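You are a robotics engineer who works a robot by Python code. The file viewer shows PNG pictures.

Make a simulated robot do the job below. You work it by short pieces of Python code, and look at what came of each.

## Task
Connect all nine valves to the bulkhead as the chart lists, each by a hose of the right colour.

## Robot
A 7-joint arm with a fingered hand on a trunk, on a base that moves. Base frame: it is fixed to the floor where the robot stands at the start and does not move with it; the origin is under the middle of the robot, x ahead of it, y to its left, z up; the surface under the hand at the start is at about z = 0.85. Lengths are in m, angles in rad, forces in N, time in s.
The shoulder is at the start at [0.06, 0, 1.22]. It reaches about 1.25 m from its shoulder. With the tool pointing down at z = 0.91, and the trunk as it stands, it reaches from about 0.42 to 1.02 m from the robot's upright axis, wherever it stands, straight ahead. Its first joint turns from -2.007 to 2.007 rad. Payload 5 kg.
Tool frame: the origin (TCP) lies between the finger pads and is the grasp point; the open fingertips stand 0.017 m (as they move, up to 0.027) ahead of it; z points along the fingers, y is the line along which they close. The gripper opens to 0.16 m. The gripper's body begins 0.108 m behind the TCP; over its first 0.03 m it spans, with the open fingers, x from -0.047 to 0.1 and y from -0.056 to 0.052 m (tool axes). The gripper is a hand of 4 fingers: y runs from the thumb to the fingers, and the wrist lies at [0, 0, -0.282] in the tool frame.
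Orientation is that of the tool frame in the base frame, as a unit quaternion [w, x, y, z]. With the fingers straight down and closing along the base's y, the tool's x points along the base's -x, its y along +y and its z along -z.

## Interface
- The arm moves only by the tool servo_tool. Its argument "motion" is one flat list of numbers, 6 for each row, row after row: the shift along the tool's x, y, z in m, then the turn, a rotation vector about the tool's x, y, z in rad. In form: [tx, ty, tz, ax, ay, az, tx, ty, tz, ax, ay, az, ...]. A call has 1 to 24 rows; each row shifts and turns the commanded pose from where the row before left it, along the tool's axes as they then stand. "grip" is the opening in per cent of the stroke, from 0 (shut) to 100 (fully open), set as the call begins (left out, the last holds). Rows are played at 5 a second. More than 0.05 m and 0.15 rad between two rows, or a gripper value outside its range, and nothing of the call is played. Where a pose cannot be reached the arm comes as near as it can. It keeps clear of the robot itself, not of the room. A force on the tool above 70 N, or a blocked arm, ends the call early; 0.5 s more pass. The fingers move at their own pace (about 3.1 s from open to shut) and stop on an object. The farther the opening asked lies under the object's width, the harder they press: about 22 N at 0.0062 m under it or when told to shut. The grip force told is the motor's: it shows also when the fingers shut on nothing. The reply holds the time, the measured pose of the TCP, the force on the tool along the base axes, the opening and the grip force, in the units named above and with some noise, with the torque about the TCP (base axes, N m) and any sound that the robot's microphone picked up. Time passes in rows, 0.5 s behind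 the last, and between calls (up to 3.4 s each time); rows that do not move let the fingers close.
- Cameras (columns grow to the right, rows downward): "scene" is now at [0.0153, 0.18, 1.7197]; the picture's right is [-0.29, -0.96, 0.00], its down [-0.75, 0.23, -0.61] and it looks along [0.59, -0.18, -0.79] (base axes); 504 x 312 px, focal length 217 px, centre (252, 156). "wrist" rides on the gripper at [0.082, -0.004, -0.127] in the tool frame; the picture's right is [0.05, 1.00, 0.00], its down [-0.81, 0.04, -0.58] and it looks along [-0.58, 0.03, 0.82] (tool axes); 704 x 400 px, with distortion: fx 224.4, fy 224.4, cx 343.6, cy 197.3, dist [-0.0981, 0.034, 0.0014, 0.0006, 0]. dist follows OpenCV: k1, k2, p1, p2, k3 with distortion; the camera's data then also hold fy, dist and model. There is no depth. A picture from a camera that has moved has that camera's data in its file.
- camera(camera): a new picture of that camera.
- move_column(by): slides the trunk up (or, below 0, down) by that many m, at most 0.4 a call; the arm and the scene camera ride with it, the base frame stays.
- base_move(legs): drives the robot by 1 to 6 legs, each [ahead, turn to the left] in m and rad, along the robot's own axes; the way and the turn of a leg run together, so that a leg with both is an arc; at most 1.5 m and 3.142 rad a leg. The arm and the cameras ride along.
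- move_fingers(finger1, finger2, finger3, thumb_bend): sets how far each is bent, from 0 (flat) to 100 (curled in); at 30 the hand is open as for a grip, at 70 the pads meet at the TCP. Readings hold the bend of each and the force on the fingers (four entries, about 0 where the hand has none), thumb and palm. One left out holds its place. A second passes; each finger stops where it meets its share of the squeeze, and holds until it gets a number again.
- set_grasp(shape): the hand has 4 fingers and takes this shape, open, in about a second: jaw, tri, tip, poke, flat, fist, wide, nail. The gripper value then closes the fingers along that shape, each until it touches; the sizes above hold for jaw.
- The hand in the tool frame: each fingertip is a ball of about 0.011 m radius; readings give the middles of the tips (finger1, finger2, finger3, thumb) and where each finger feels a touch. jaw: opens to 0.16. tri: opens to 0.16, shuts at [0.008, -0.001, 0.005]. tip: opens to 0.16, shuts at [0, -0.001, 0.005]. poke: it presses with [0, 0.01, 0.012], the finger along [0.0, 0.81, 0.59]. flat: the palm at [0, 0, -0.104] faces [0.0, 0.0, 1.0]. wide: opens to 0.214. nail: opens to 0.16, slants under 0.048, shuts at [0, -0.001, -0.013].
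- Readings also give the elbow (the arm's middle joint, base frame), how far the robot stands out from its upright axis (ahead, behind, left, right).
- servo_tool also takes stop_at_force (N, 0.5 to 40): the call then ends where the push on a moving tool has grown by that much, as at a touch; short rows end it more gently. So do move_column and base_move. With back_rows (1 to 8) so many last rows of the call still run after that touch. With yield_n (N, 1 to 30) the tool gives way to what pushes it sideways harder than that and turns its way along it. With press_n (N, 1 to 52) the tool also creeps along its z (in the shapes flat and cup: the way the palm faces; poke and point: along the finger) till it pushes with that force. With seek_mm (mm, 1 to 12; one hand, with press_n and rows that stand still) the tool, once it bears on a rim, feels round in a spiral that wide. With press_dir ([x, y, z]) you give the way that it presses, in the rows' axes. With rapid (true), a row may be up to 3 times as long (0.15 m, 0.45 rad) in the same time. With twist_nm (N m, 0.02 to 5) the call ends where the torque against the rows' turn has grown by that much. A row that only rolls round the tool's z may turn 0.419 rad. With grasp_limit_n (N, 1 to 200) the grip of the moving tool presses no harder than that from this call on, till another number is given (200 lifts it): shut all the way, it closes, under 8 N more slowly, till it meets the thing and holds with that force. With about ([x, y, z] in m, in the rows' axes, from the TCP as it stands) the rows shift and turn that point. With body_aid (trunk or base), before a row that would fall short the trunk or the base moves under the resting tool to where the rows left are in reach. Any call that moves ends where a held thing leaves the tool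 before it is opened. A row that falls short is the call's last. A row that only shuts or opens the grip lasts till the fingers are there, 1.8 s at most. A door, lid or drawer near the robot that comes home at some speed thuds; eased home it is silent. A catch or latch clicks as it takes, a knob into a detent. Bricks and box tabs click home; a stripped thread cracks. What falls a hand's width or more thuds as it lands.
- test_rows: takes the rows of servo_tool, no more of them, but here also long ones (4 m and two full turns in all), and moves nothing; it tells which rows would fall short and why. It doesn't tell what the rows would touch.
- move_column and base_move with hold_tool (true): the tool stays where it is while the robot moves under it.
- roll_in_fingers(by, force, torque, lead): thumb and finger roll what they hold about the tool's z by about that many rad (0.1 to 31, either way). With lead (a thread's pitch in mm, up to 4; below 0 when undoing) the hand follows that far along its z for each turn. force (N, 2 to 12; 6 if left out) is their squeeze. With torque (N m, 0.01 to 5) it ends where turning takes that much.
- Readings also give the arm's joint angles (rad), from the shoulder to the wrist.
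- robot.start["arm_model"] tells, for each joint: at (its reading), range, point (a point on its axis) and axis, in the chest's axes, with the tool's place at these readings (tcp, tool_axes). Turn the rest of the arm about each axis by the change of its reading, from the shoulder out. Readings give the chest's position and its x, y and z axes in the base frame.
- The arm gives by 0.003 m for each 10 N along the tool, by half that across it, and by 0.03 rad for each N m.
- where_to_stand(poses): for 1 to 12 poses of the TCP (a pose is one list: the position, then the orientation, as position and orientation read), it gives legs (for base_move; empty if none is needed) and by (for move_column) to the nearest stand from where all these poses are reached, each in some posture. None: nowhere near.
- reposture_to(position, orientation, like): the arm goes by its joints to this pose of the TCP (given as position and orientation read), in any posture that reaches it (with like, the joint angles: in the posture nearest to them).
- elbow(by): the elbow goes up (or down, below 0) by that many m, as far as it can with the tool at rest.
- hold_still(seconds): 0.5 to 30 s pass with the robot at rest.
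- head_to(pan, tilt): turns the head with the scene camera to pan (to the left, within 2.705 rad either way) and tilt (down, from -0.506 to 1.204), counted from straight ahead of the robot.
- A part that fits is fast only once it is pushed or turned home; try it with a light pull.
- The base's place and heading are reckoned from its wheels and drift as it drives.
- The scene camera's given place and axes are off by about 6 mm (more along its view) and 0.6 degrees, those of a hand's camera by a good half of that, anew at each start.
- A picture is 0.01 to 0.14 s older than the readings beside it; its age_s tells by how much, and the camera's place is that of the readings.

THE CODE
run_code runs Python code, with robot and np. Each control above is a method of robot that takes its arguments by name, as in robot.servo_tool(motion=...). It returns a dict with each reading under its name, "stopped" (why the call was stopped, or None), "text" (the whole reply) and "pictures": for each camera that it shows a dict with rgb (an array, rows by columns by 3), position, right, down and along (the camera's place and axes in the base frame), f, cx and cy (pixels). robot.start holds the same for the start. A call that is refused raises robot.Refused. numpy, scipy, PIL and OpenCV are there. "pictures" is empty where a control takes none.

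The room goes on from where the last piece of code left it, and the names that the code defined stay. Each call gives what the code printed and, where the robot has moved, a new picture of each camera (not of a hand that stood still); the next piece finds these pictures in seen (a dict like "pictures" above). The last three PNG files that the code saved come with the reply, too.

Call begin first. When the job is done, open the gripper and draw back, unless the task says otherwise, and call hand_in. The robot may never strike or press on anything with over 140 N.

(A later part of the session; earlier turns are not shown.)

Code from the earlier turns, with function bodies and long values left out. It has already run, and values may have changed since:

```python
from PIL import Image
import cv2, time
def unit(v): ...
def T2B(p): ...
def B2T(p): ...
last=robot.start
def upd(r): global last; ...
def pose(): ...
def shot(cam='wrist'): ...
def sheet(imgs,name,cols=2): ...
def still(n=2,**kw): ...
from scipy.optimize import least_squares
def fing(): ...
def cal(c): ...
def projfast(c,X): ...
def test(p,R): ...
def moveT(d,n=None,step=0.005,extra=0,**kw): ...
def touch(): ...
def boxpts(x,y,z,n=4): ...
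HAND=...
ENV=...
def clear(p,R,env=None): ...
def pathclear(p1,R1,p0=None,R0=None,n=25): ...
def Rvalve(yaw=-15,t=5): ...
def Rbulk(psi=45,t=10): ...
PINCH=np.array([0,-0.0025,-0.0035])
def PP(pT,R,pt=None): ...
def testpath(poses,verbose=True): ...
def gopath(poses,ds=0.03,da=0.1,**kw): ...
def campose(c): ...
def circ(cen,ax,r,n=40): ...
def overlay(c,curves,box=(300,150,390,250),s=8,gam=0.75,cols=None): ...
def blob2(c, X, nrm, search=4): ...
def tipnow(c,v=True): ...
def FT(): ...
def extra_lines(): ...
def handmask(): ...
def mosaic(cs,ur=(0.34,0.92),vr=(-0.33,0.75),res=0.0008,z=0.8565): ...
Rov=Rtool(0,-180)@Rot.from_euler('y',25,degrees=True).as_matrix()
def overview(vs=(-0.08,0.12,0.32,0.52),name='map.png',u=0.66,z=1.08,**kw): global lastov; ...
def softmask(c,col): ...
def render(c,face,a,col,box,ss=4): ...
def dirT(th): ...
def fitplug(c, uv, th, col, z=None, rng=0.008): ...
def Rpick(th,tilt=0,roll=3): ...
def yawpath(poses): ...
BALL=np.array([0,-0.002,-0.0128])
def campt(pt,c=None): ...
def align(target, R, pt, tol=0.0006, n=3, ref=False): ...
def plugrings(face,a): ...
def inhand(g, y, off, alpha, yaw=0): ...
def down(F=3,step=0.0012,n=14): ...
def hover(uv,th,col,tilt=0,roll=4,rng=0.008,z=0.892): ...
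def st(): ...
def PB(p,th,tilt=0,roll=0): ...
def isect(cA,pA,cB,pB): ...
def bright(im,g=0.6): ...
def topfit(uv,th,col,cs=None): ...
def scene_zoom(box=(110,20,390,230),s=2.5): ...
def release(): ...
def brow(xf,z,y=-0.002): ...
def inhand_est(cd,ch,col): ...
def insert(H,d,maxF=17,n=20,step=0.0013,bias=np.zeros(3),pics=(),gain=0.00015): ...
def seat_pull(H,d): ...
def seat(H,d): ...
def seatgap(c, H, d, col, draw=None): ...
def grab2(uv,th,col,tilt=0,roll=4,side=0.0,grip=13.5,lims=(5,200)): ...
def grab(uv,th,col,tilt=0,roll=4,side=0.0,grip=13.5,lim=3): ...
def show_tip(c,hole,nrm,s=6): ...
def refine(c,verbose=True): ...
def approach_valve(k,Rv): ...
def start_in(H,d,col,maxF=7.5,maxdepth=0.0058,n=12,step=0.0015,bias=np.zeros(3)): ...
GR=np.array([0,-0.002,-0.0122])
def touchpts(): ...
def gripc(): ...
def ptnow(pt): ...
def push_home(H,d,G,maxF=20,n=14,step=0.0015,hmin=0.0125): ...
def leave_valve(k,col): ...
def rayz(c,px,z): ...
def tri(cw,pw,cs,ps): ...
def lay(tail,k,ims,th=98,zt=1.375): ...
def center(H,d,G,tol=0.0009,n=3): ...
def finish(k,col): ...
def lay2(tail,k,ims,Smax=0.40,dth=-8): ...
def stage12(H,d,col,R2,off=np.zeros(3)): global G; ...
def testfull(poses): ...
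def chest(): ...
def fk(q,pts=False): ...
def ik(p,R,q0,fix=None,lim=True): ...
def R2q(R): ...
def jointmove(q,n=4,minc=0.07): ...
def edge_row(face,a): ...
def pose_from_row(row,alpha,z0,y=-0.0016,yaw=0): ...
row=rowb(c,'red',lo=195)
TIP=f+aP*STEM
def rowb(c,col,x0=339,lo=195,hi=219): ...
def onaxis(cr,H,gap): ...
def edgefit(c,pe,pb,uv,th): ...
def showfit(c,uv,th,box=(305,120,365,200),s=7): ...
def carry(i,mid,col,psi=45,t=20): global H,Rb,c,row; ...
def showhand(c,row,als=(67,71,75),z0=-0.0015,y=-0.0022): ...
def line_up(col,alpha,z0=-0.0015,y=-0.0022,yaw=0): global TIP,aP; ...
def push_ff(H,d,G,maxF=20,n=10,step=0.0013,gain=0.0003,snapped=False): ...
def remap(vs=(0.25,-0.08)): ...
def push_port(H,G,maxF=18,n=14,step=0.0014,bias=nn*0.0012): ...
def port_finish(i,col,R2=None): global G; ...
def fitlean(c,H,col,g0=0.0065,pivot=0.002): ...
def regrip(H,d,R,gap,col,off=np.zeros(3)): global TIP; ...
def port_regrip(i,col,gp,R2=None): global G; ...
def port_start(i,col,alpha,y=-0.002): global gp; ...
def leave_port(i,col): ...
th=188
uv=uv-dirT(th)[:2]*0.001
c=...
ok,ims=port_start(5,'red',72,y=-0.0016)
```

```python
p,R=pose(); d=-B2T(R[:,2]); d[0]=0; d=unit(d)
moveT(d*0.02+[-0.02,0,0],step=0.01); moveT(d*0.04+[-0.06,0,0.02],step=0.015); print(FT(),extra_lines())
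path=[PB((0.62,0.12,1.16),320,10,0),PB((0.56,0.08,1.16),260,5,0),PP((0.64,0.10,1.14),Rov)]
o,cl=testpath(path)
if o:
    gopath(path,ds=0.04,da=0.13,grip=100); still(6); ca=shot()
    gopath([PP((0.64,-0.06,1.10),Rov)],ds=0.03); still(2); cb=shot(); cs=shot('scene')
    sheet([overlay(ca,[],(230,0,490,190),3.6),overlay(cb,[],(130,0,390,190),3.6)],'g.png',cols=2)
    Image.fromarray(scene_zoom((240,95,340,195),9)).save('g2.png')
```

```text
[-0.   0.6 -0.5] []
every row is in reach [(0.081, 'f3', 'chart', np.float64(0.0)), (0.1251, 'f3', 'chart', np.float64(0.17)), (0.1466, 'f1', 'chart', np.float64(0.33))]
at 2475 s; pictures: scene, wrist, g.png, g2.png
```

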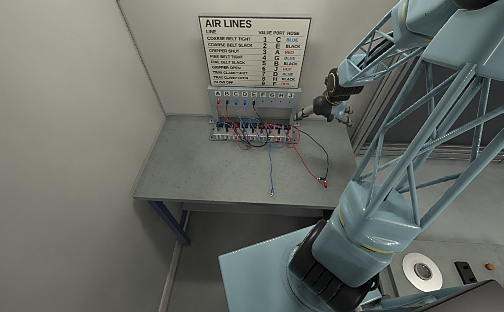

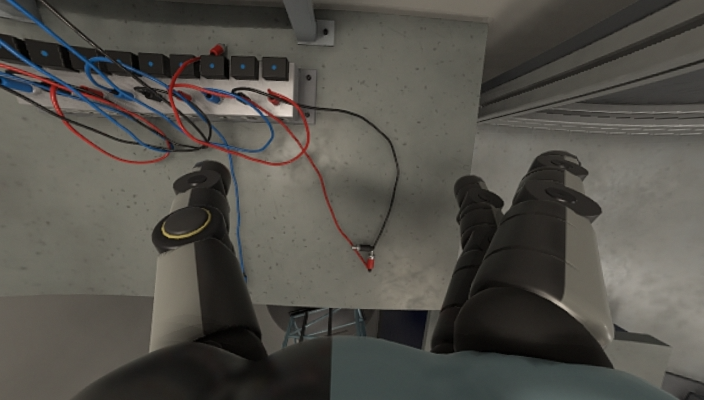

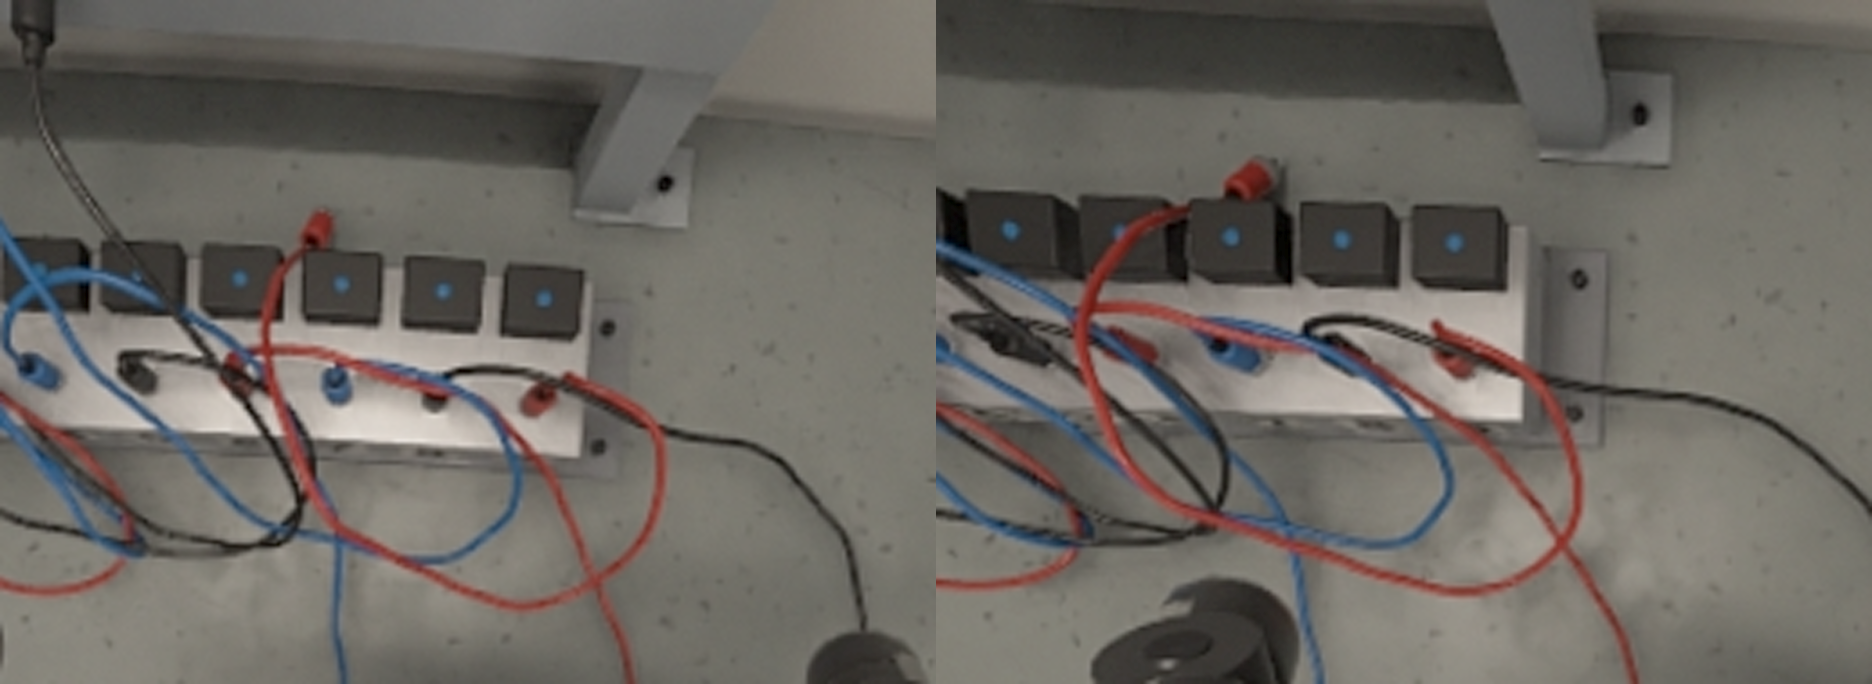

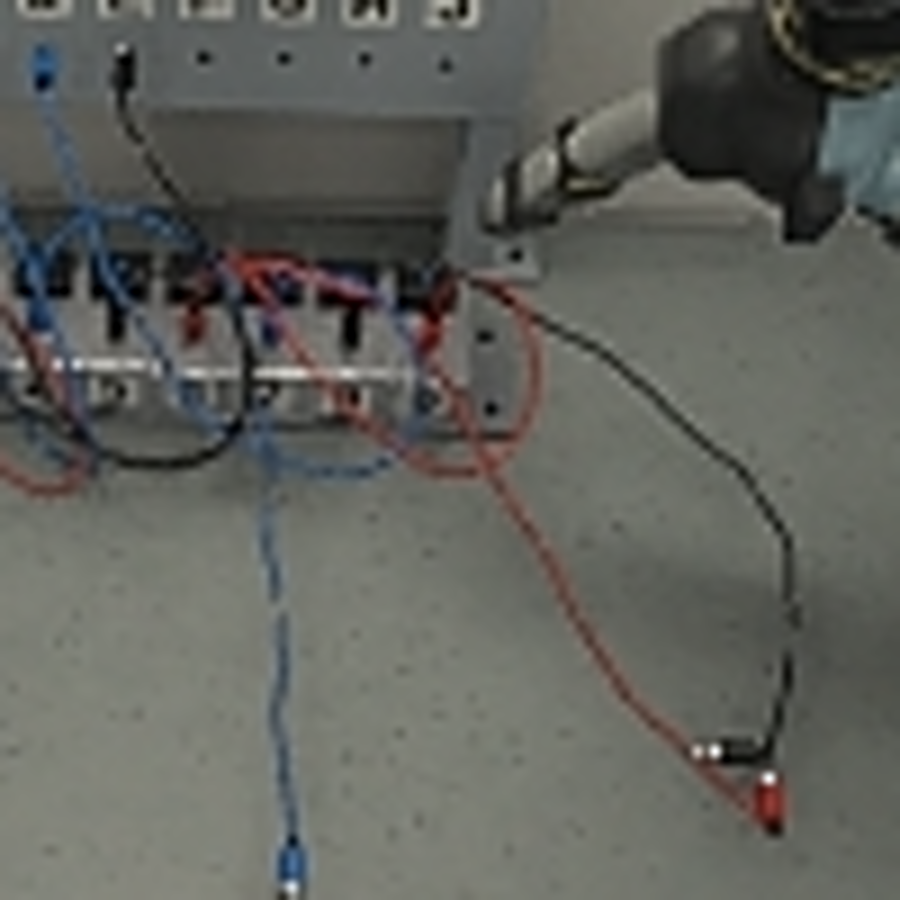

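```python
import inspect
print(BALL,GR,PINCH,TIP,Rov)
def gam(im,g=0.7): return (255*(im/255.)**g).astype(np.uint8)
Image.fromarray(cv2.resize(gam(ca['rgb']),None,fx=2,fy=2,interpolation=cv2.INTER_CUBIC)).save('a.png')
Image.fromarray(cv2.resize(gam(cb['rgb']),None,fx=2,fy=2,interpolation=cv2.INTER_CUBIC)).save('b.png')
Image.fromarray(cv2.resize(gam(cs['rgb']),None,fx=3,fy=3,interpolation=cv2.INTER_CUBIC)).save('c.png')
```

```text
[ 0.     -0.002  -0.0128] [ 0.     -0.002  -0.0122] [ 0.     -0.0025 -0.0035] [-0.0227 -0.0016  0.0059] [[ 0.85   -0.3471  0.3963]
 [-0.3146 -0.9378 -0.1467]
 [ 0.4226  0.     -0.9063]]
at 2475 s; pictures: a.png, b.png, c.png
```

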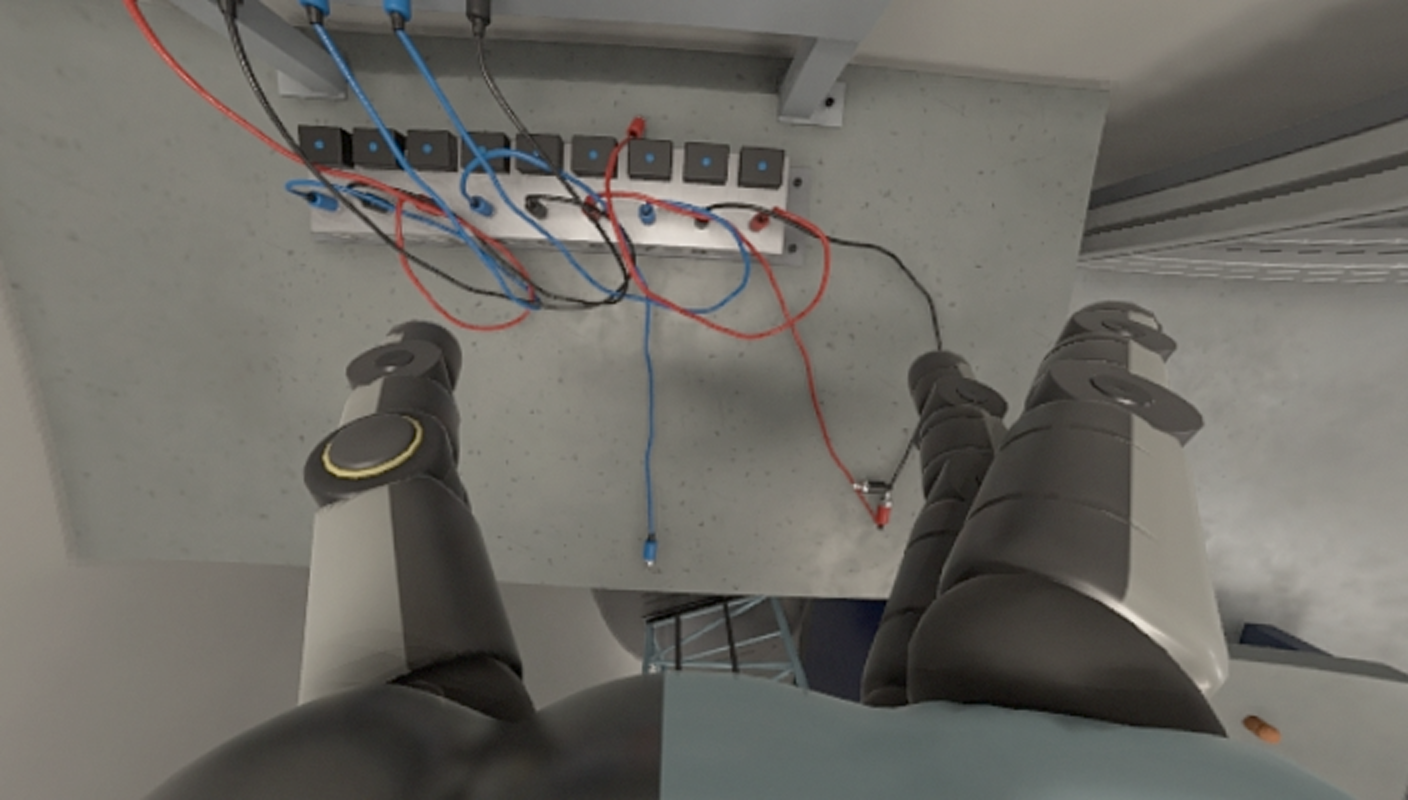

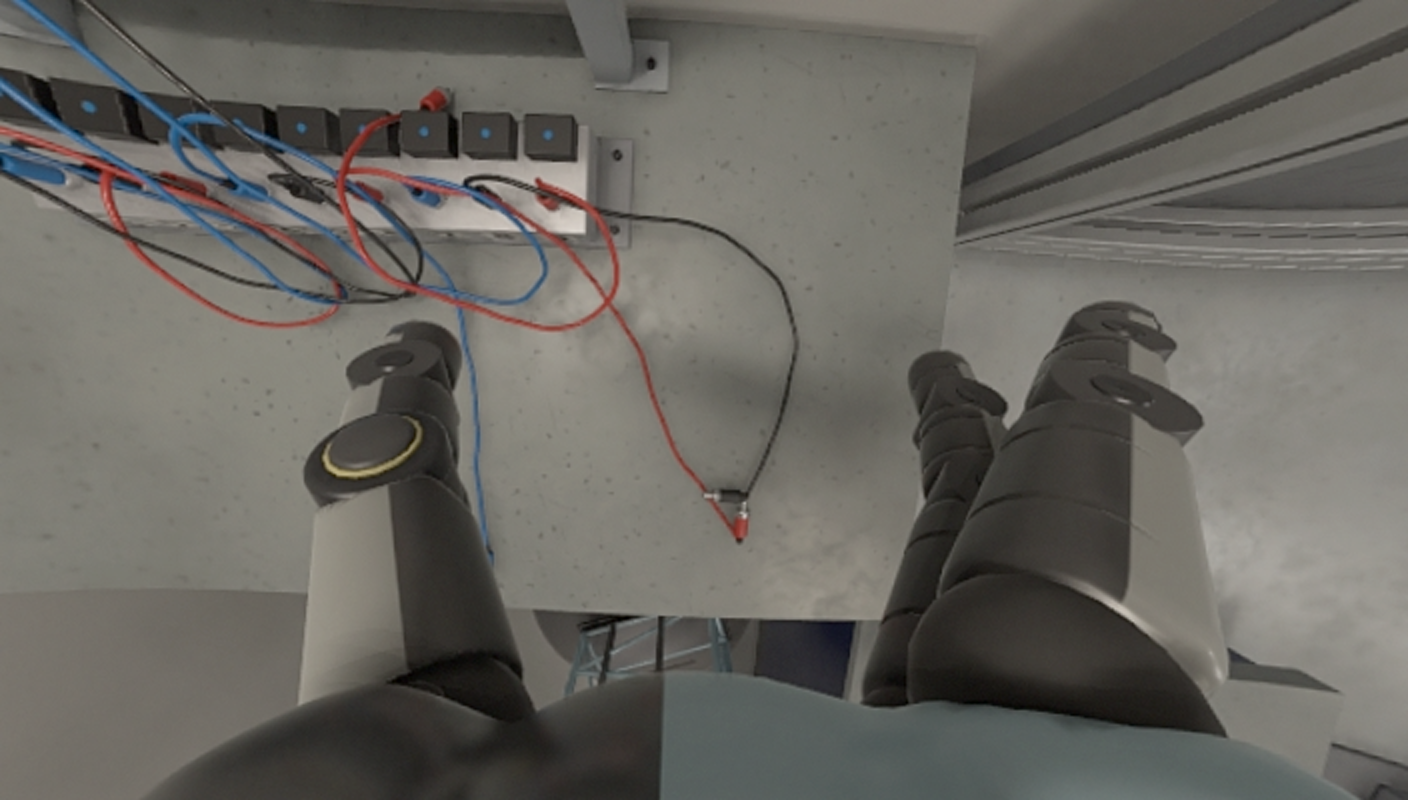

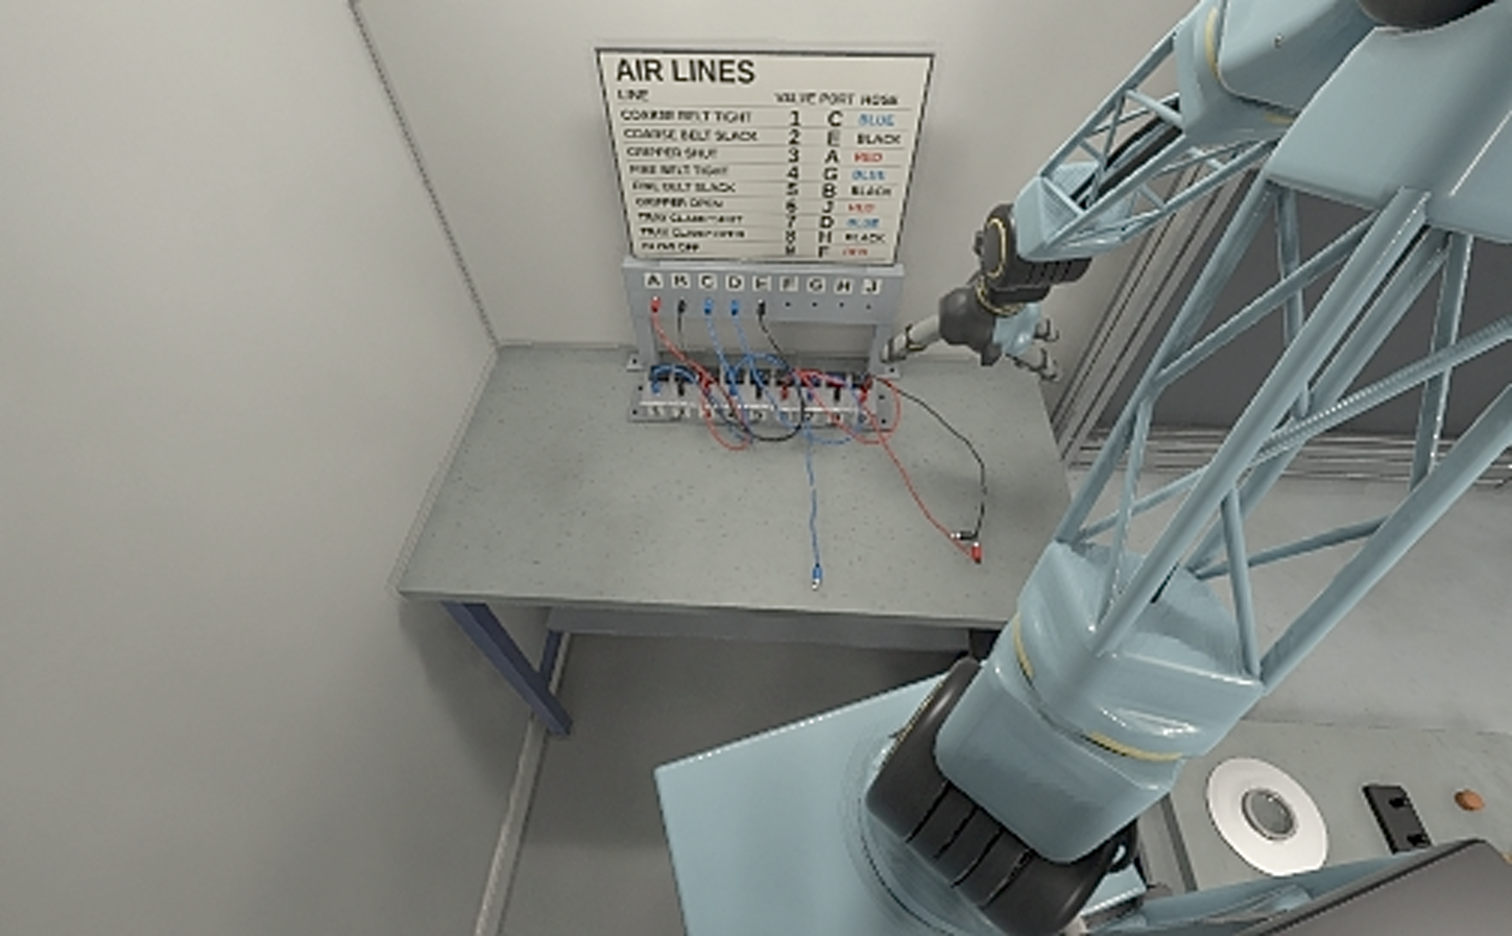

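```python
from scipy.interpolate import splprep, splev
A_=np.array([(778,210),(800,220),(815,235),(828,265),(818,298),(790,323),(750,337),(700,322),(660,302),(635,275),(618,235),(608,195),(610,160),(622,138),(636,127)])/2-0.25
B_=np.array([(540,182),(575,195),(605,220),(618,265),(608,302),(585,321),(555,328),(500,315),(450,300),(400,285),(362,250),(343,200),(346,165),(365,130),(395,115),(420,107),(433,100)])/2-0.25
def dens(P,n=200):
    t,_=splprep(P.T,s=0,k=3); return np.array(splev(np.linspace(0,1,n),t)).T
Bd=dens(B_)
def tri2(c1,p1,c2,p2,x0=(0.7,0.1,0.9)):
    a,b=cal(c1),cal(c2)
    f=lambda x:np.r_[projfast(a,T2B(x))-np.array(p1),projfast(b,T2B(x))-np.array(p2)]
    s=least_squares(f,x0); return s.x,np.linalg.norm(s.fun)
for k,p in enumerate(A_):
    j0=int(k/(len(A_)-1)*199); js=range(max(0,j0-30),min(200,j0+30),2)
    r=[(tri2(ca,p,cb,Bd[j]),j) for j in js]; r.sort(key=lambda x:x[0][1])
    print(k,r[0][0][0].round(3),round(r[0][0][1],2),r[0][1])
print(ENV); print({k:v.shape for k,v in HAND.items()})
```

```text
0 [0.741 0.032 0.951] 0.75 0
1 [0.735 0.016 0.953] 0.05 8
2 [0.728 0.001 0.94 ] 0.27 18
3 [ 0.706 -0.014  0.932] 0.71 32
4 [ 0.681 -0.013  0.917] 0.81 44
5 [0.66  0.038 1.038] 0.19 97
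6 [0.646 0.04  0.915] 0.09 73
7 [0.656 0.082 0.914] 0.24 91
8 [0.669 0.114 0.964] 0.16 117
9 [0.687 0.131 0.976] 0.58 133
10 [0.712 0.144 0.976] 0.18 148
11 [0.742 0.154 0.96 ] 0.36 162
12 [0.772 0.157 0.939] 0.6 174
13 [0.807 0.157 0.889] 0.21 190
14 [0.825 0.148 0.867] 0.15 199
{'table': ((0.365, 0.92), (-0.295, 0.735), (0.7, 0.85)), 'manif': ((0.717, 0.82), (0.013, 0.425), (0.85, 0.8965)), 'base': ((0.711, 0.83), (-0.016, 0.455), (0.85, 0.857)), 'sol': ((0.771, 0.802), (0.02, 0.42), (0.89, 0.913)), 'plate': ((0.842, 0.872), (-0.007, 0.445), (0.983, 1.087)), 'legL': ((0.842, 0.872), (0.415, 0.445), (0.85, 0.99)), 'legR': ((0.842, 0.872), (-0.007, 0.023), (0.85, 0.99)), 'chart': ((0.86, 0.875), (0.01, 0.43), (1.087, 1.45)), 'back': ((0.905, 1.2), (-0.4, 1), (0, 3)), 'left': ((-1, 1.2), (0.735, 1), (0, 3)), 'fence': ((0.75, 1.0), (-2, -0.345), (0, 3))}
{'f2': (18, 4), 'th': (18, 4), 'f1': (16, 4), 'f3': (16, 4), 'palm': (64, 4), 'cam': (64, 4), 'wrist': (6, 4)}
at 2475 s; pictures: none, as the robot has not moved
```

```python
path=[PB((0.66,0.10,1.10),200,10,0),PB((0.702,0.139,1.025),205,5,0)]
o,cl=testpath(path)
print(clear(*PB((0.702,0.139,0.968),205,5,0))[:4])
if o and cl[0]>0.005:
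    gopath(path[:1],ds=0.02,grip=22,grasp_limit_n=200)
    while abs(last['gripper_width']-0.035)>0.004: still(3)
    gopath(path[1:],ds=0.012); st(); fing()
    c=shot()
    arch=np.array([(0.669,0.114,0.964),(0.687,0.131,0.976),(0.712,0.144,0.976),(0.742,0.154,0.96),(0.772,0.157,0.939),(0.807,0.157,0.889)])
    cc=cal(c)
    Image.fromarray(overlay(c,[np.array([projfast(cc,T2B(x)) for x in arch])],(150,0,550,330),3.5)).save('a.png')
```

```text
every row is in reach [(0.0742, 'cam', 'chart', np.float64(1.0)), (0.0391, 'cam', 'plate', np.float64(1.0))]
[(0.0281, 'cam', 'plate'), (0.0447, 'cam', 'chart'), (0.0456, 'f1', 'sol'), (0.0516, 'f1', 'legR')]
T pos [0.7004 0.1356 1.0109] z [-0.08 -0.04 -1.  ] x [ 0.9   0.42 -0.09] F [ 0.9 -0.3 -0.5] w 0.0365 gf 0.0 q [ 0.6   0.72  0.6   1.75 -0.5   0.92  1.72] elb [ 0.41 -0.04  1.57]
nail w 0.0365 bend [1.0, 66.0, 1.0, 51.0] tips [[0.0306, 0.1245, -0.0148], [-0.0002, 0.0297, -0.0117], [-0.0298, 0.1252, -0.0145], [0.0001, -0.0309, -0.0143]] ff [0.1, 0.1, 0.0, 0.0, 0.1, 0.0] gf 0.0
at 2480 s; pictures: scene, wrist, a.png
```

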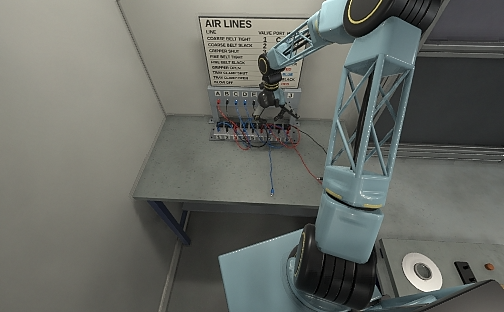

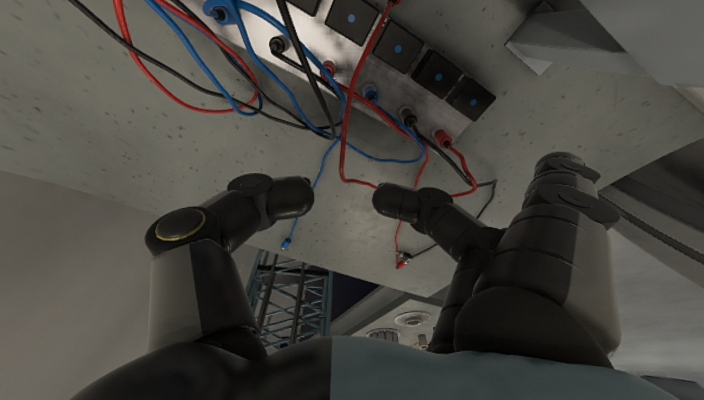

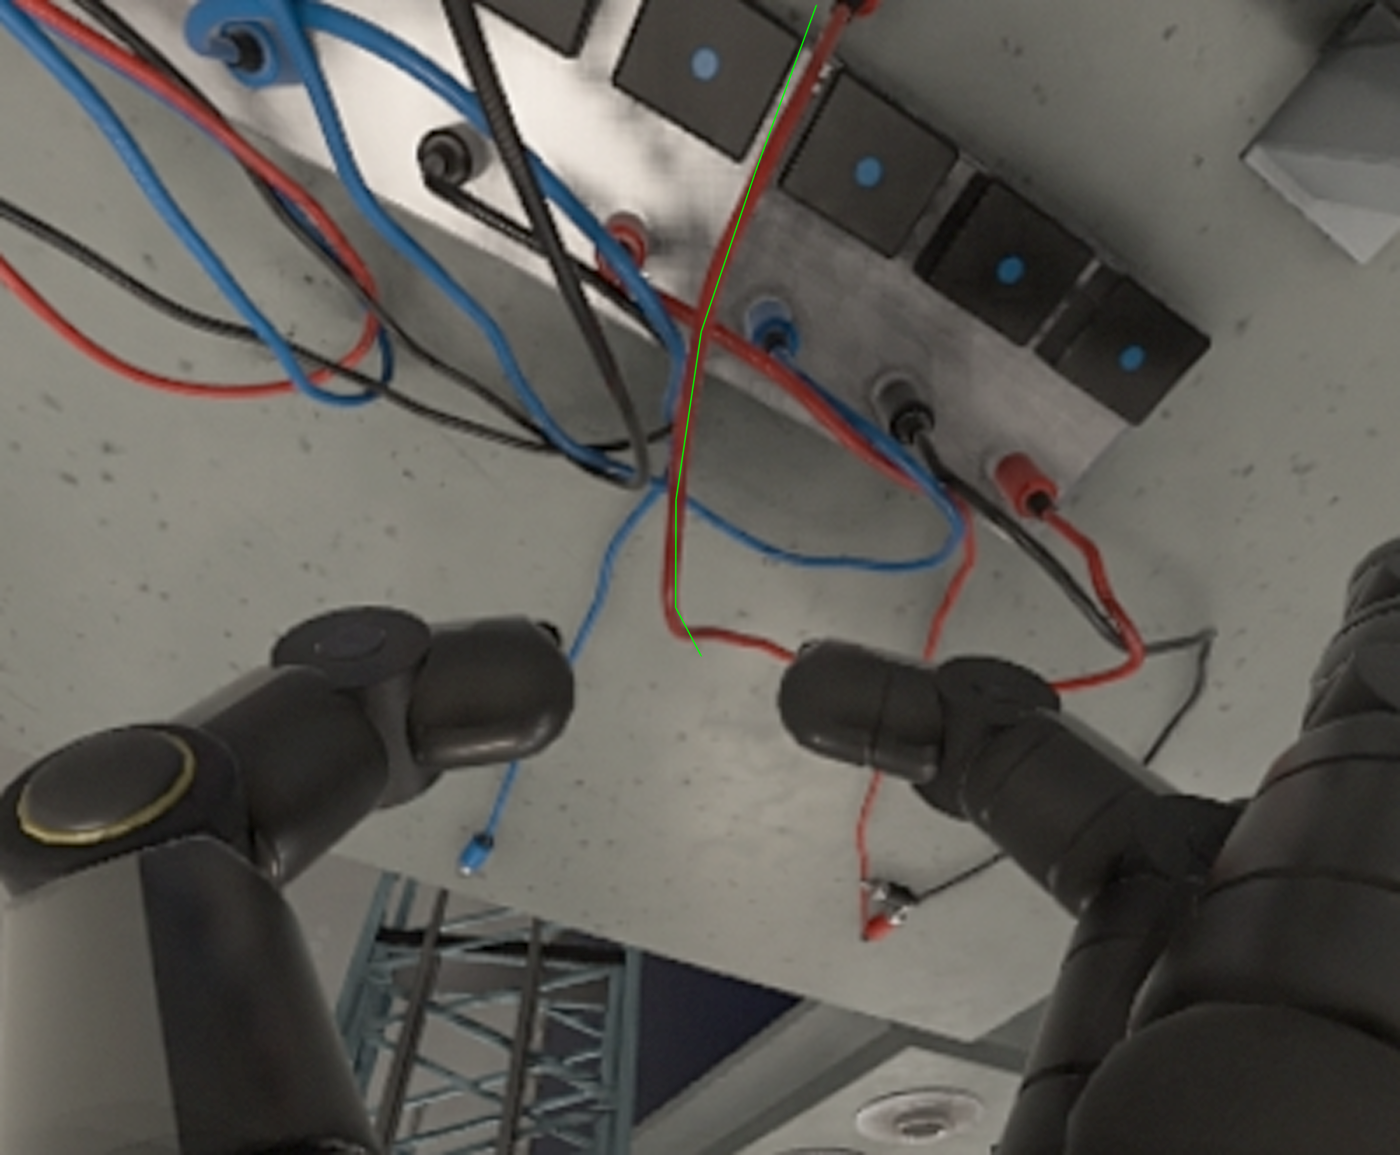

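```python
still(3,grip=16)
gopath([PB((0.703,0.1395,0.967),205,5,0)],ds=0.006); st(); touch()
ims=[overlay(shot(),[],(260,110,430,280),3.5)]
still(8,grip=0,grasp_limit_n=200); fing(); touch(); print(FT())
ims+=[overlay(shot(),[],(260,110,430,280),3.5)]
ims+=[scene_zoom((210,80,330,165),7)]
Image.fromarray(np.hstack(ims[:2])).save('a.png'); Image.fromarray(ims[2]).save('b.png')
```

```text
gopath err [-0.0015  0.0035  0.0016] 0.008678972638203004
T pos [0.7014 0.1407 0.9558] z [-0.07 -0.04 -1.  ] x [ 0.9   0.43 -0.08] F [0.1 0.5 0.4] w 0.0244 gf 0.0 q [ 0.56  0.79  0.55  1.76 -0.55  0.83  1.76] elb [ 0.43 -0.04  1.55]
nail w 0.0 bend [18.0, 76.0, 24.0, 86.0] tips [[0.0303, 0.1032, 0.0023], [-0.0003, 0.0061, -0.0129], [-0.0301, 0.0978, 0.0034], [-0.0003, -0.012, -0.0153]] ff [0.1, 0.1, 0.1, 0.0, 0.0, 0.0] gf 21.9
[-0.1 -0.3  0. ]
at 2488 s; pictures: scene, wrist, a.png, b.png
```

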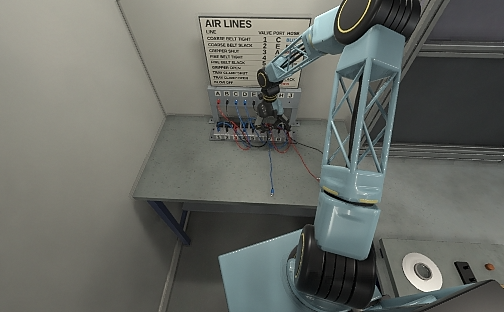

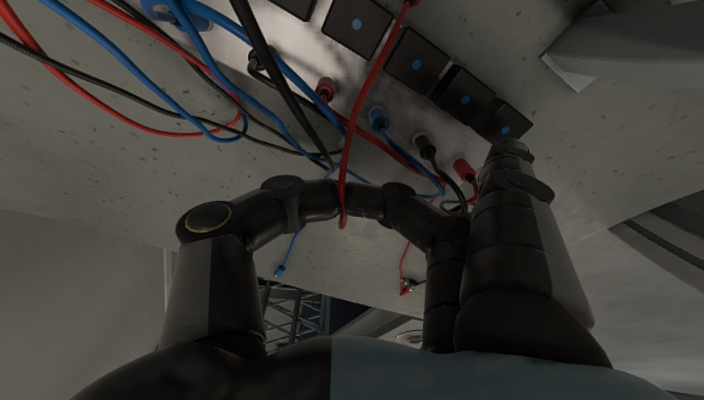

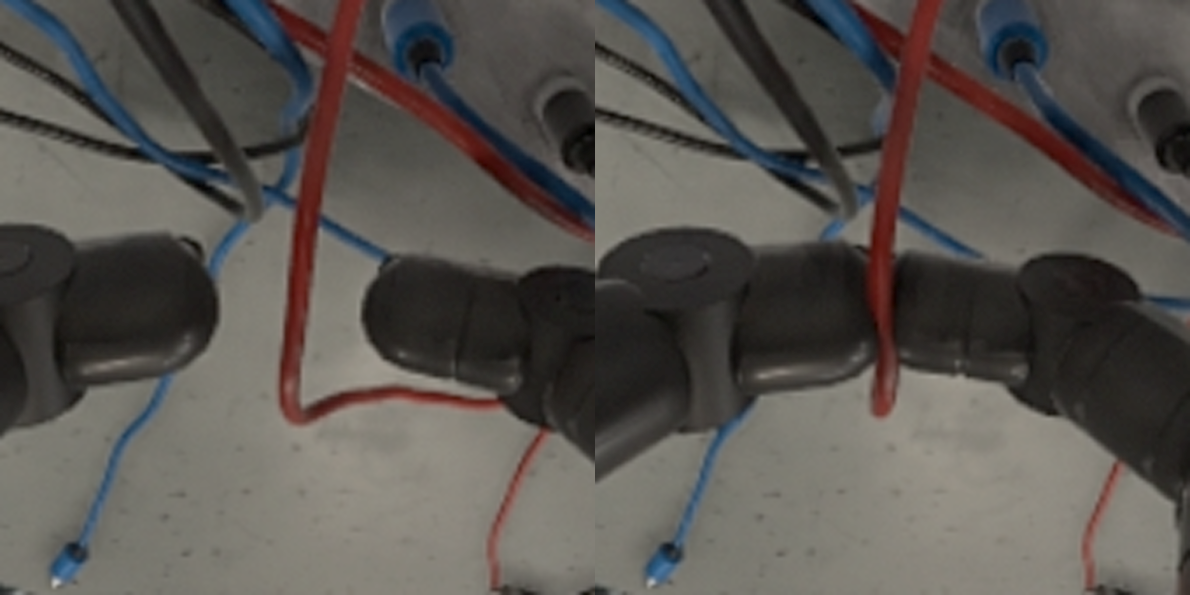

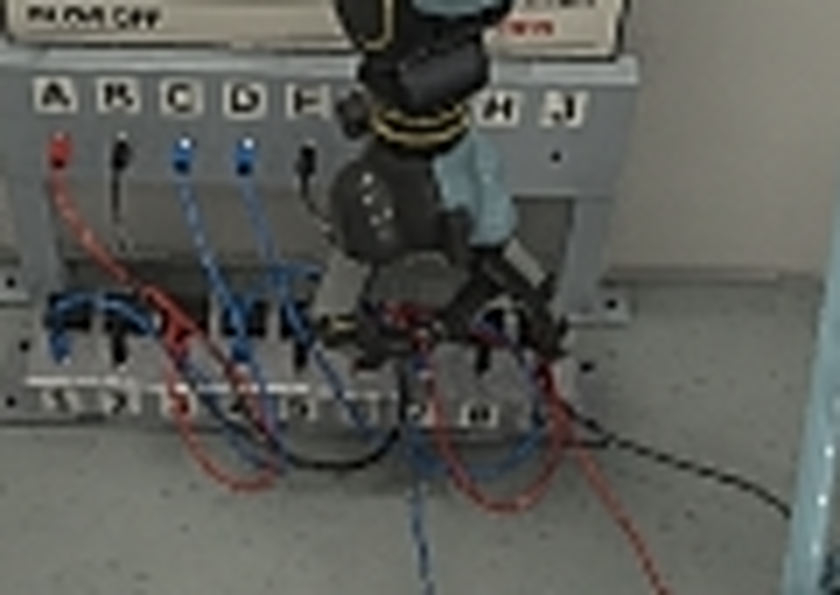

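```python
upd(robot.move_fingers(finger1=0,finger3=0)); fing()
ims=[]
for k,(p,th) in enumerate([((0.708,0.14,0.99),205),((0.712,0.14,1.015),205),((0.716,0.14,1.04),207),((0.718,0.14,1.065),210),((0.718,0.14,1.09),213)]):
    P=PB(p,th,5,0); print(clear(*P)[0])
    gopath([P],ds=0.005); still(2); print(k,FT(),extra_lines())
    c=shot(); ims.append(overlay(c,[],(220,0,480,260),2.4))
    if np.linalg.norm(FT())>2.0: break
while len(ims)<5: ims.append(ims[-1]*0)
ims.append(cv2.resize(scene_zoom((225,75,315,165),7),(624,624)))
Image.fromarray(np.vstack([np.hstack(ims[:3]),np.hstack(ims[3:])])).save('a.png')
```

```text
fingers w 0.1045 bend [18.0, 76.0, 2.0, 86.0] tips [[0.0303, 0.1032, 0.0023], [-0.0003, 0.0061, -0.0129], [-0.0309, 0.1242, -0.0145], [-0.0003, -0.012, -0.0153]] ff [0.0, 0.0, 0.0, 0.1, 0.0, 0.0] gf 0.1
(0.0243, 'cam', 'plate')
0 [-0.1  0.2 -0.3] []
(0.0251, 'cam', 'plate')
1 [ 0.1 -0.1 -0.2] []
(0.0315, 'cam', 'chart')
2 [ 0.2  0.3 -0.1] []
(0.0255, 'f1', 'plate')
3 [0.2 0.4 0.2] []
(0.0207, 'f1', 'plate')
4 [-0.3  0.  -0.5] []
at 2501 s; pictures: scene, wrist, a.png
```

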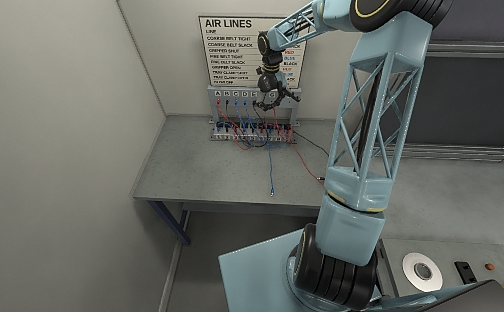

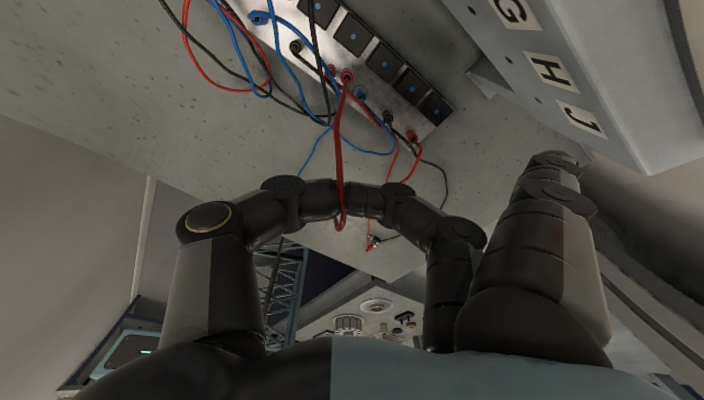

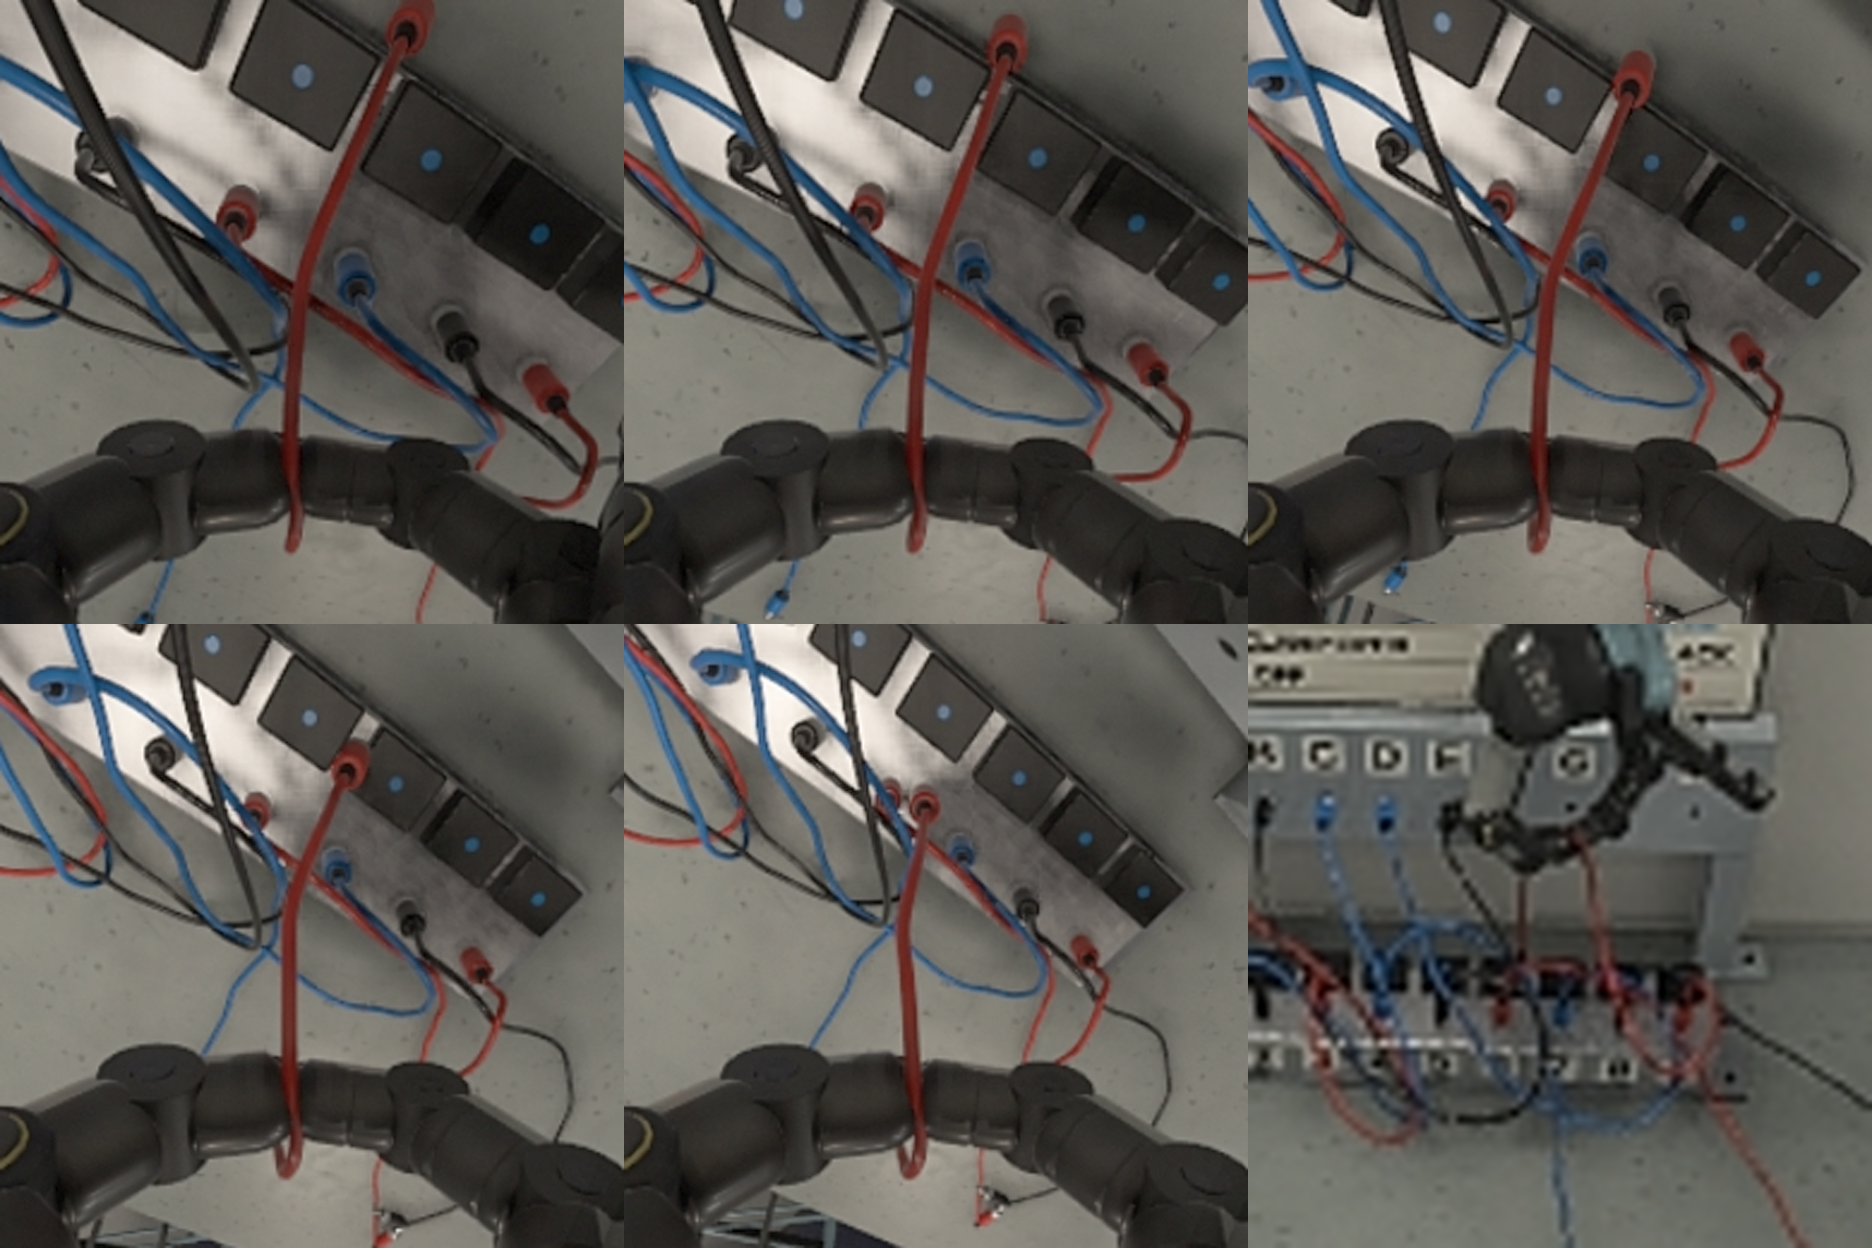

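```python
path=[PB((0.712,0.125,1.165),213,5,0),PB((0.66,0.105,1.17),222,3,0),PB((0.60,0.10,1.15),245,0,0),PB((0.57,0.125,1.10),285,0,0)]
o,cl=testpath(path); ims=[]
if o and cl[0]>0.01:
    for P in path:
        gopath([P],ds=0.007,da=0.05); still(2); print(FT(),extra_lines()); ims.append(overlay(shot(),[],(200,0,500,300),2))
        if np.linalg.norm(FT())>2: break
    st()
    while len(ims)<4: ims.append(ims[-1]*0)
    Image.fromarray(np.vstack([np.hstack(ims[:2]),np.hstack(ims[2:])])).save('a.png')
    Image.fromarray(scene_zoom((190,70,350,215),7)).save('b.png')
```

```text
every row is in reach [(0.0203, 'f1', 'plate', np.float64(0.0)), (0.039, 'cam', 'chart', np.float64(0.0)), (0.0837, 'f1', 'chart', np.float64(0.0)), (0.1212, 'f1', 'plate', np.float64(0.17))]
[-0.1  0.1  0.1] []
[-0.  -0.   0.1] []
[ 0.1 -0.1 -0.7] []
[-0.   0.2 -0.3] []
T pos [0.5702 0.1237 1.0862] z [-0.  0. -1.] x [-0.26  0.97  0.  ] F [0.2 0.3 0.6] w 0.126 gf 0.0 q [ 1.    0.5   1.03  2.12 -0.58  0.84  0.48] elb [ 0.29 -0.11  1.65]
at 2523 s; pictures: scene, wrist, a.png, b.png
```

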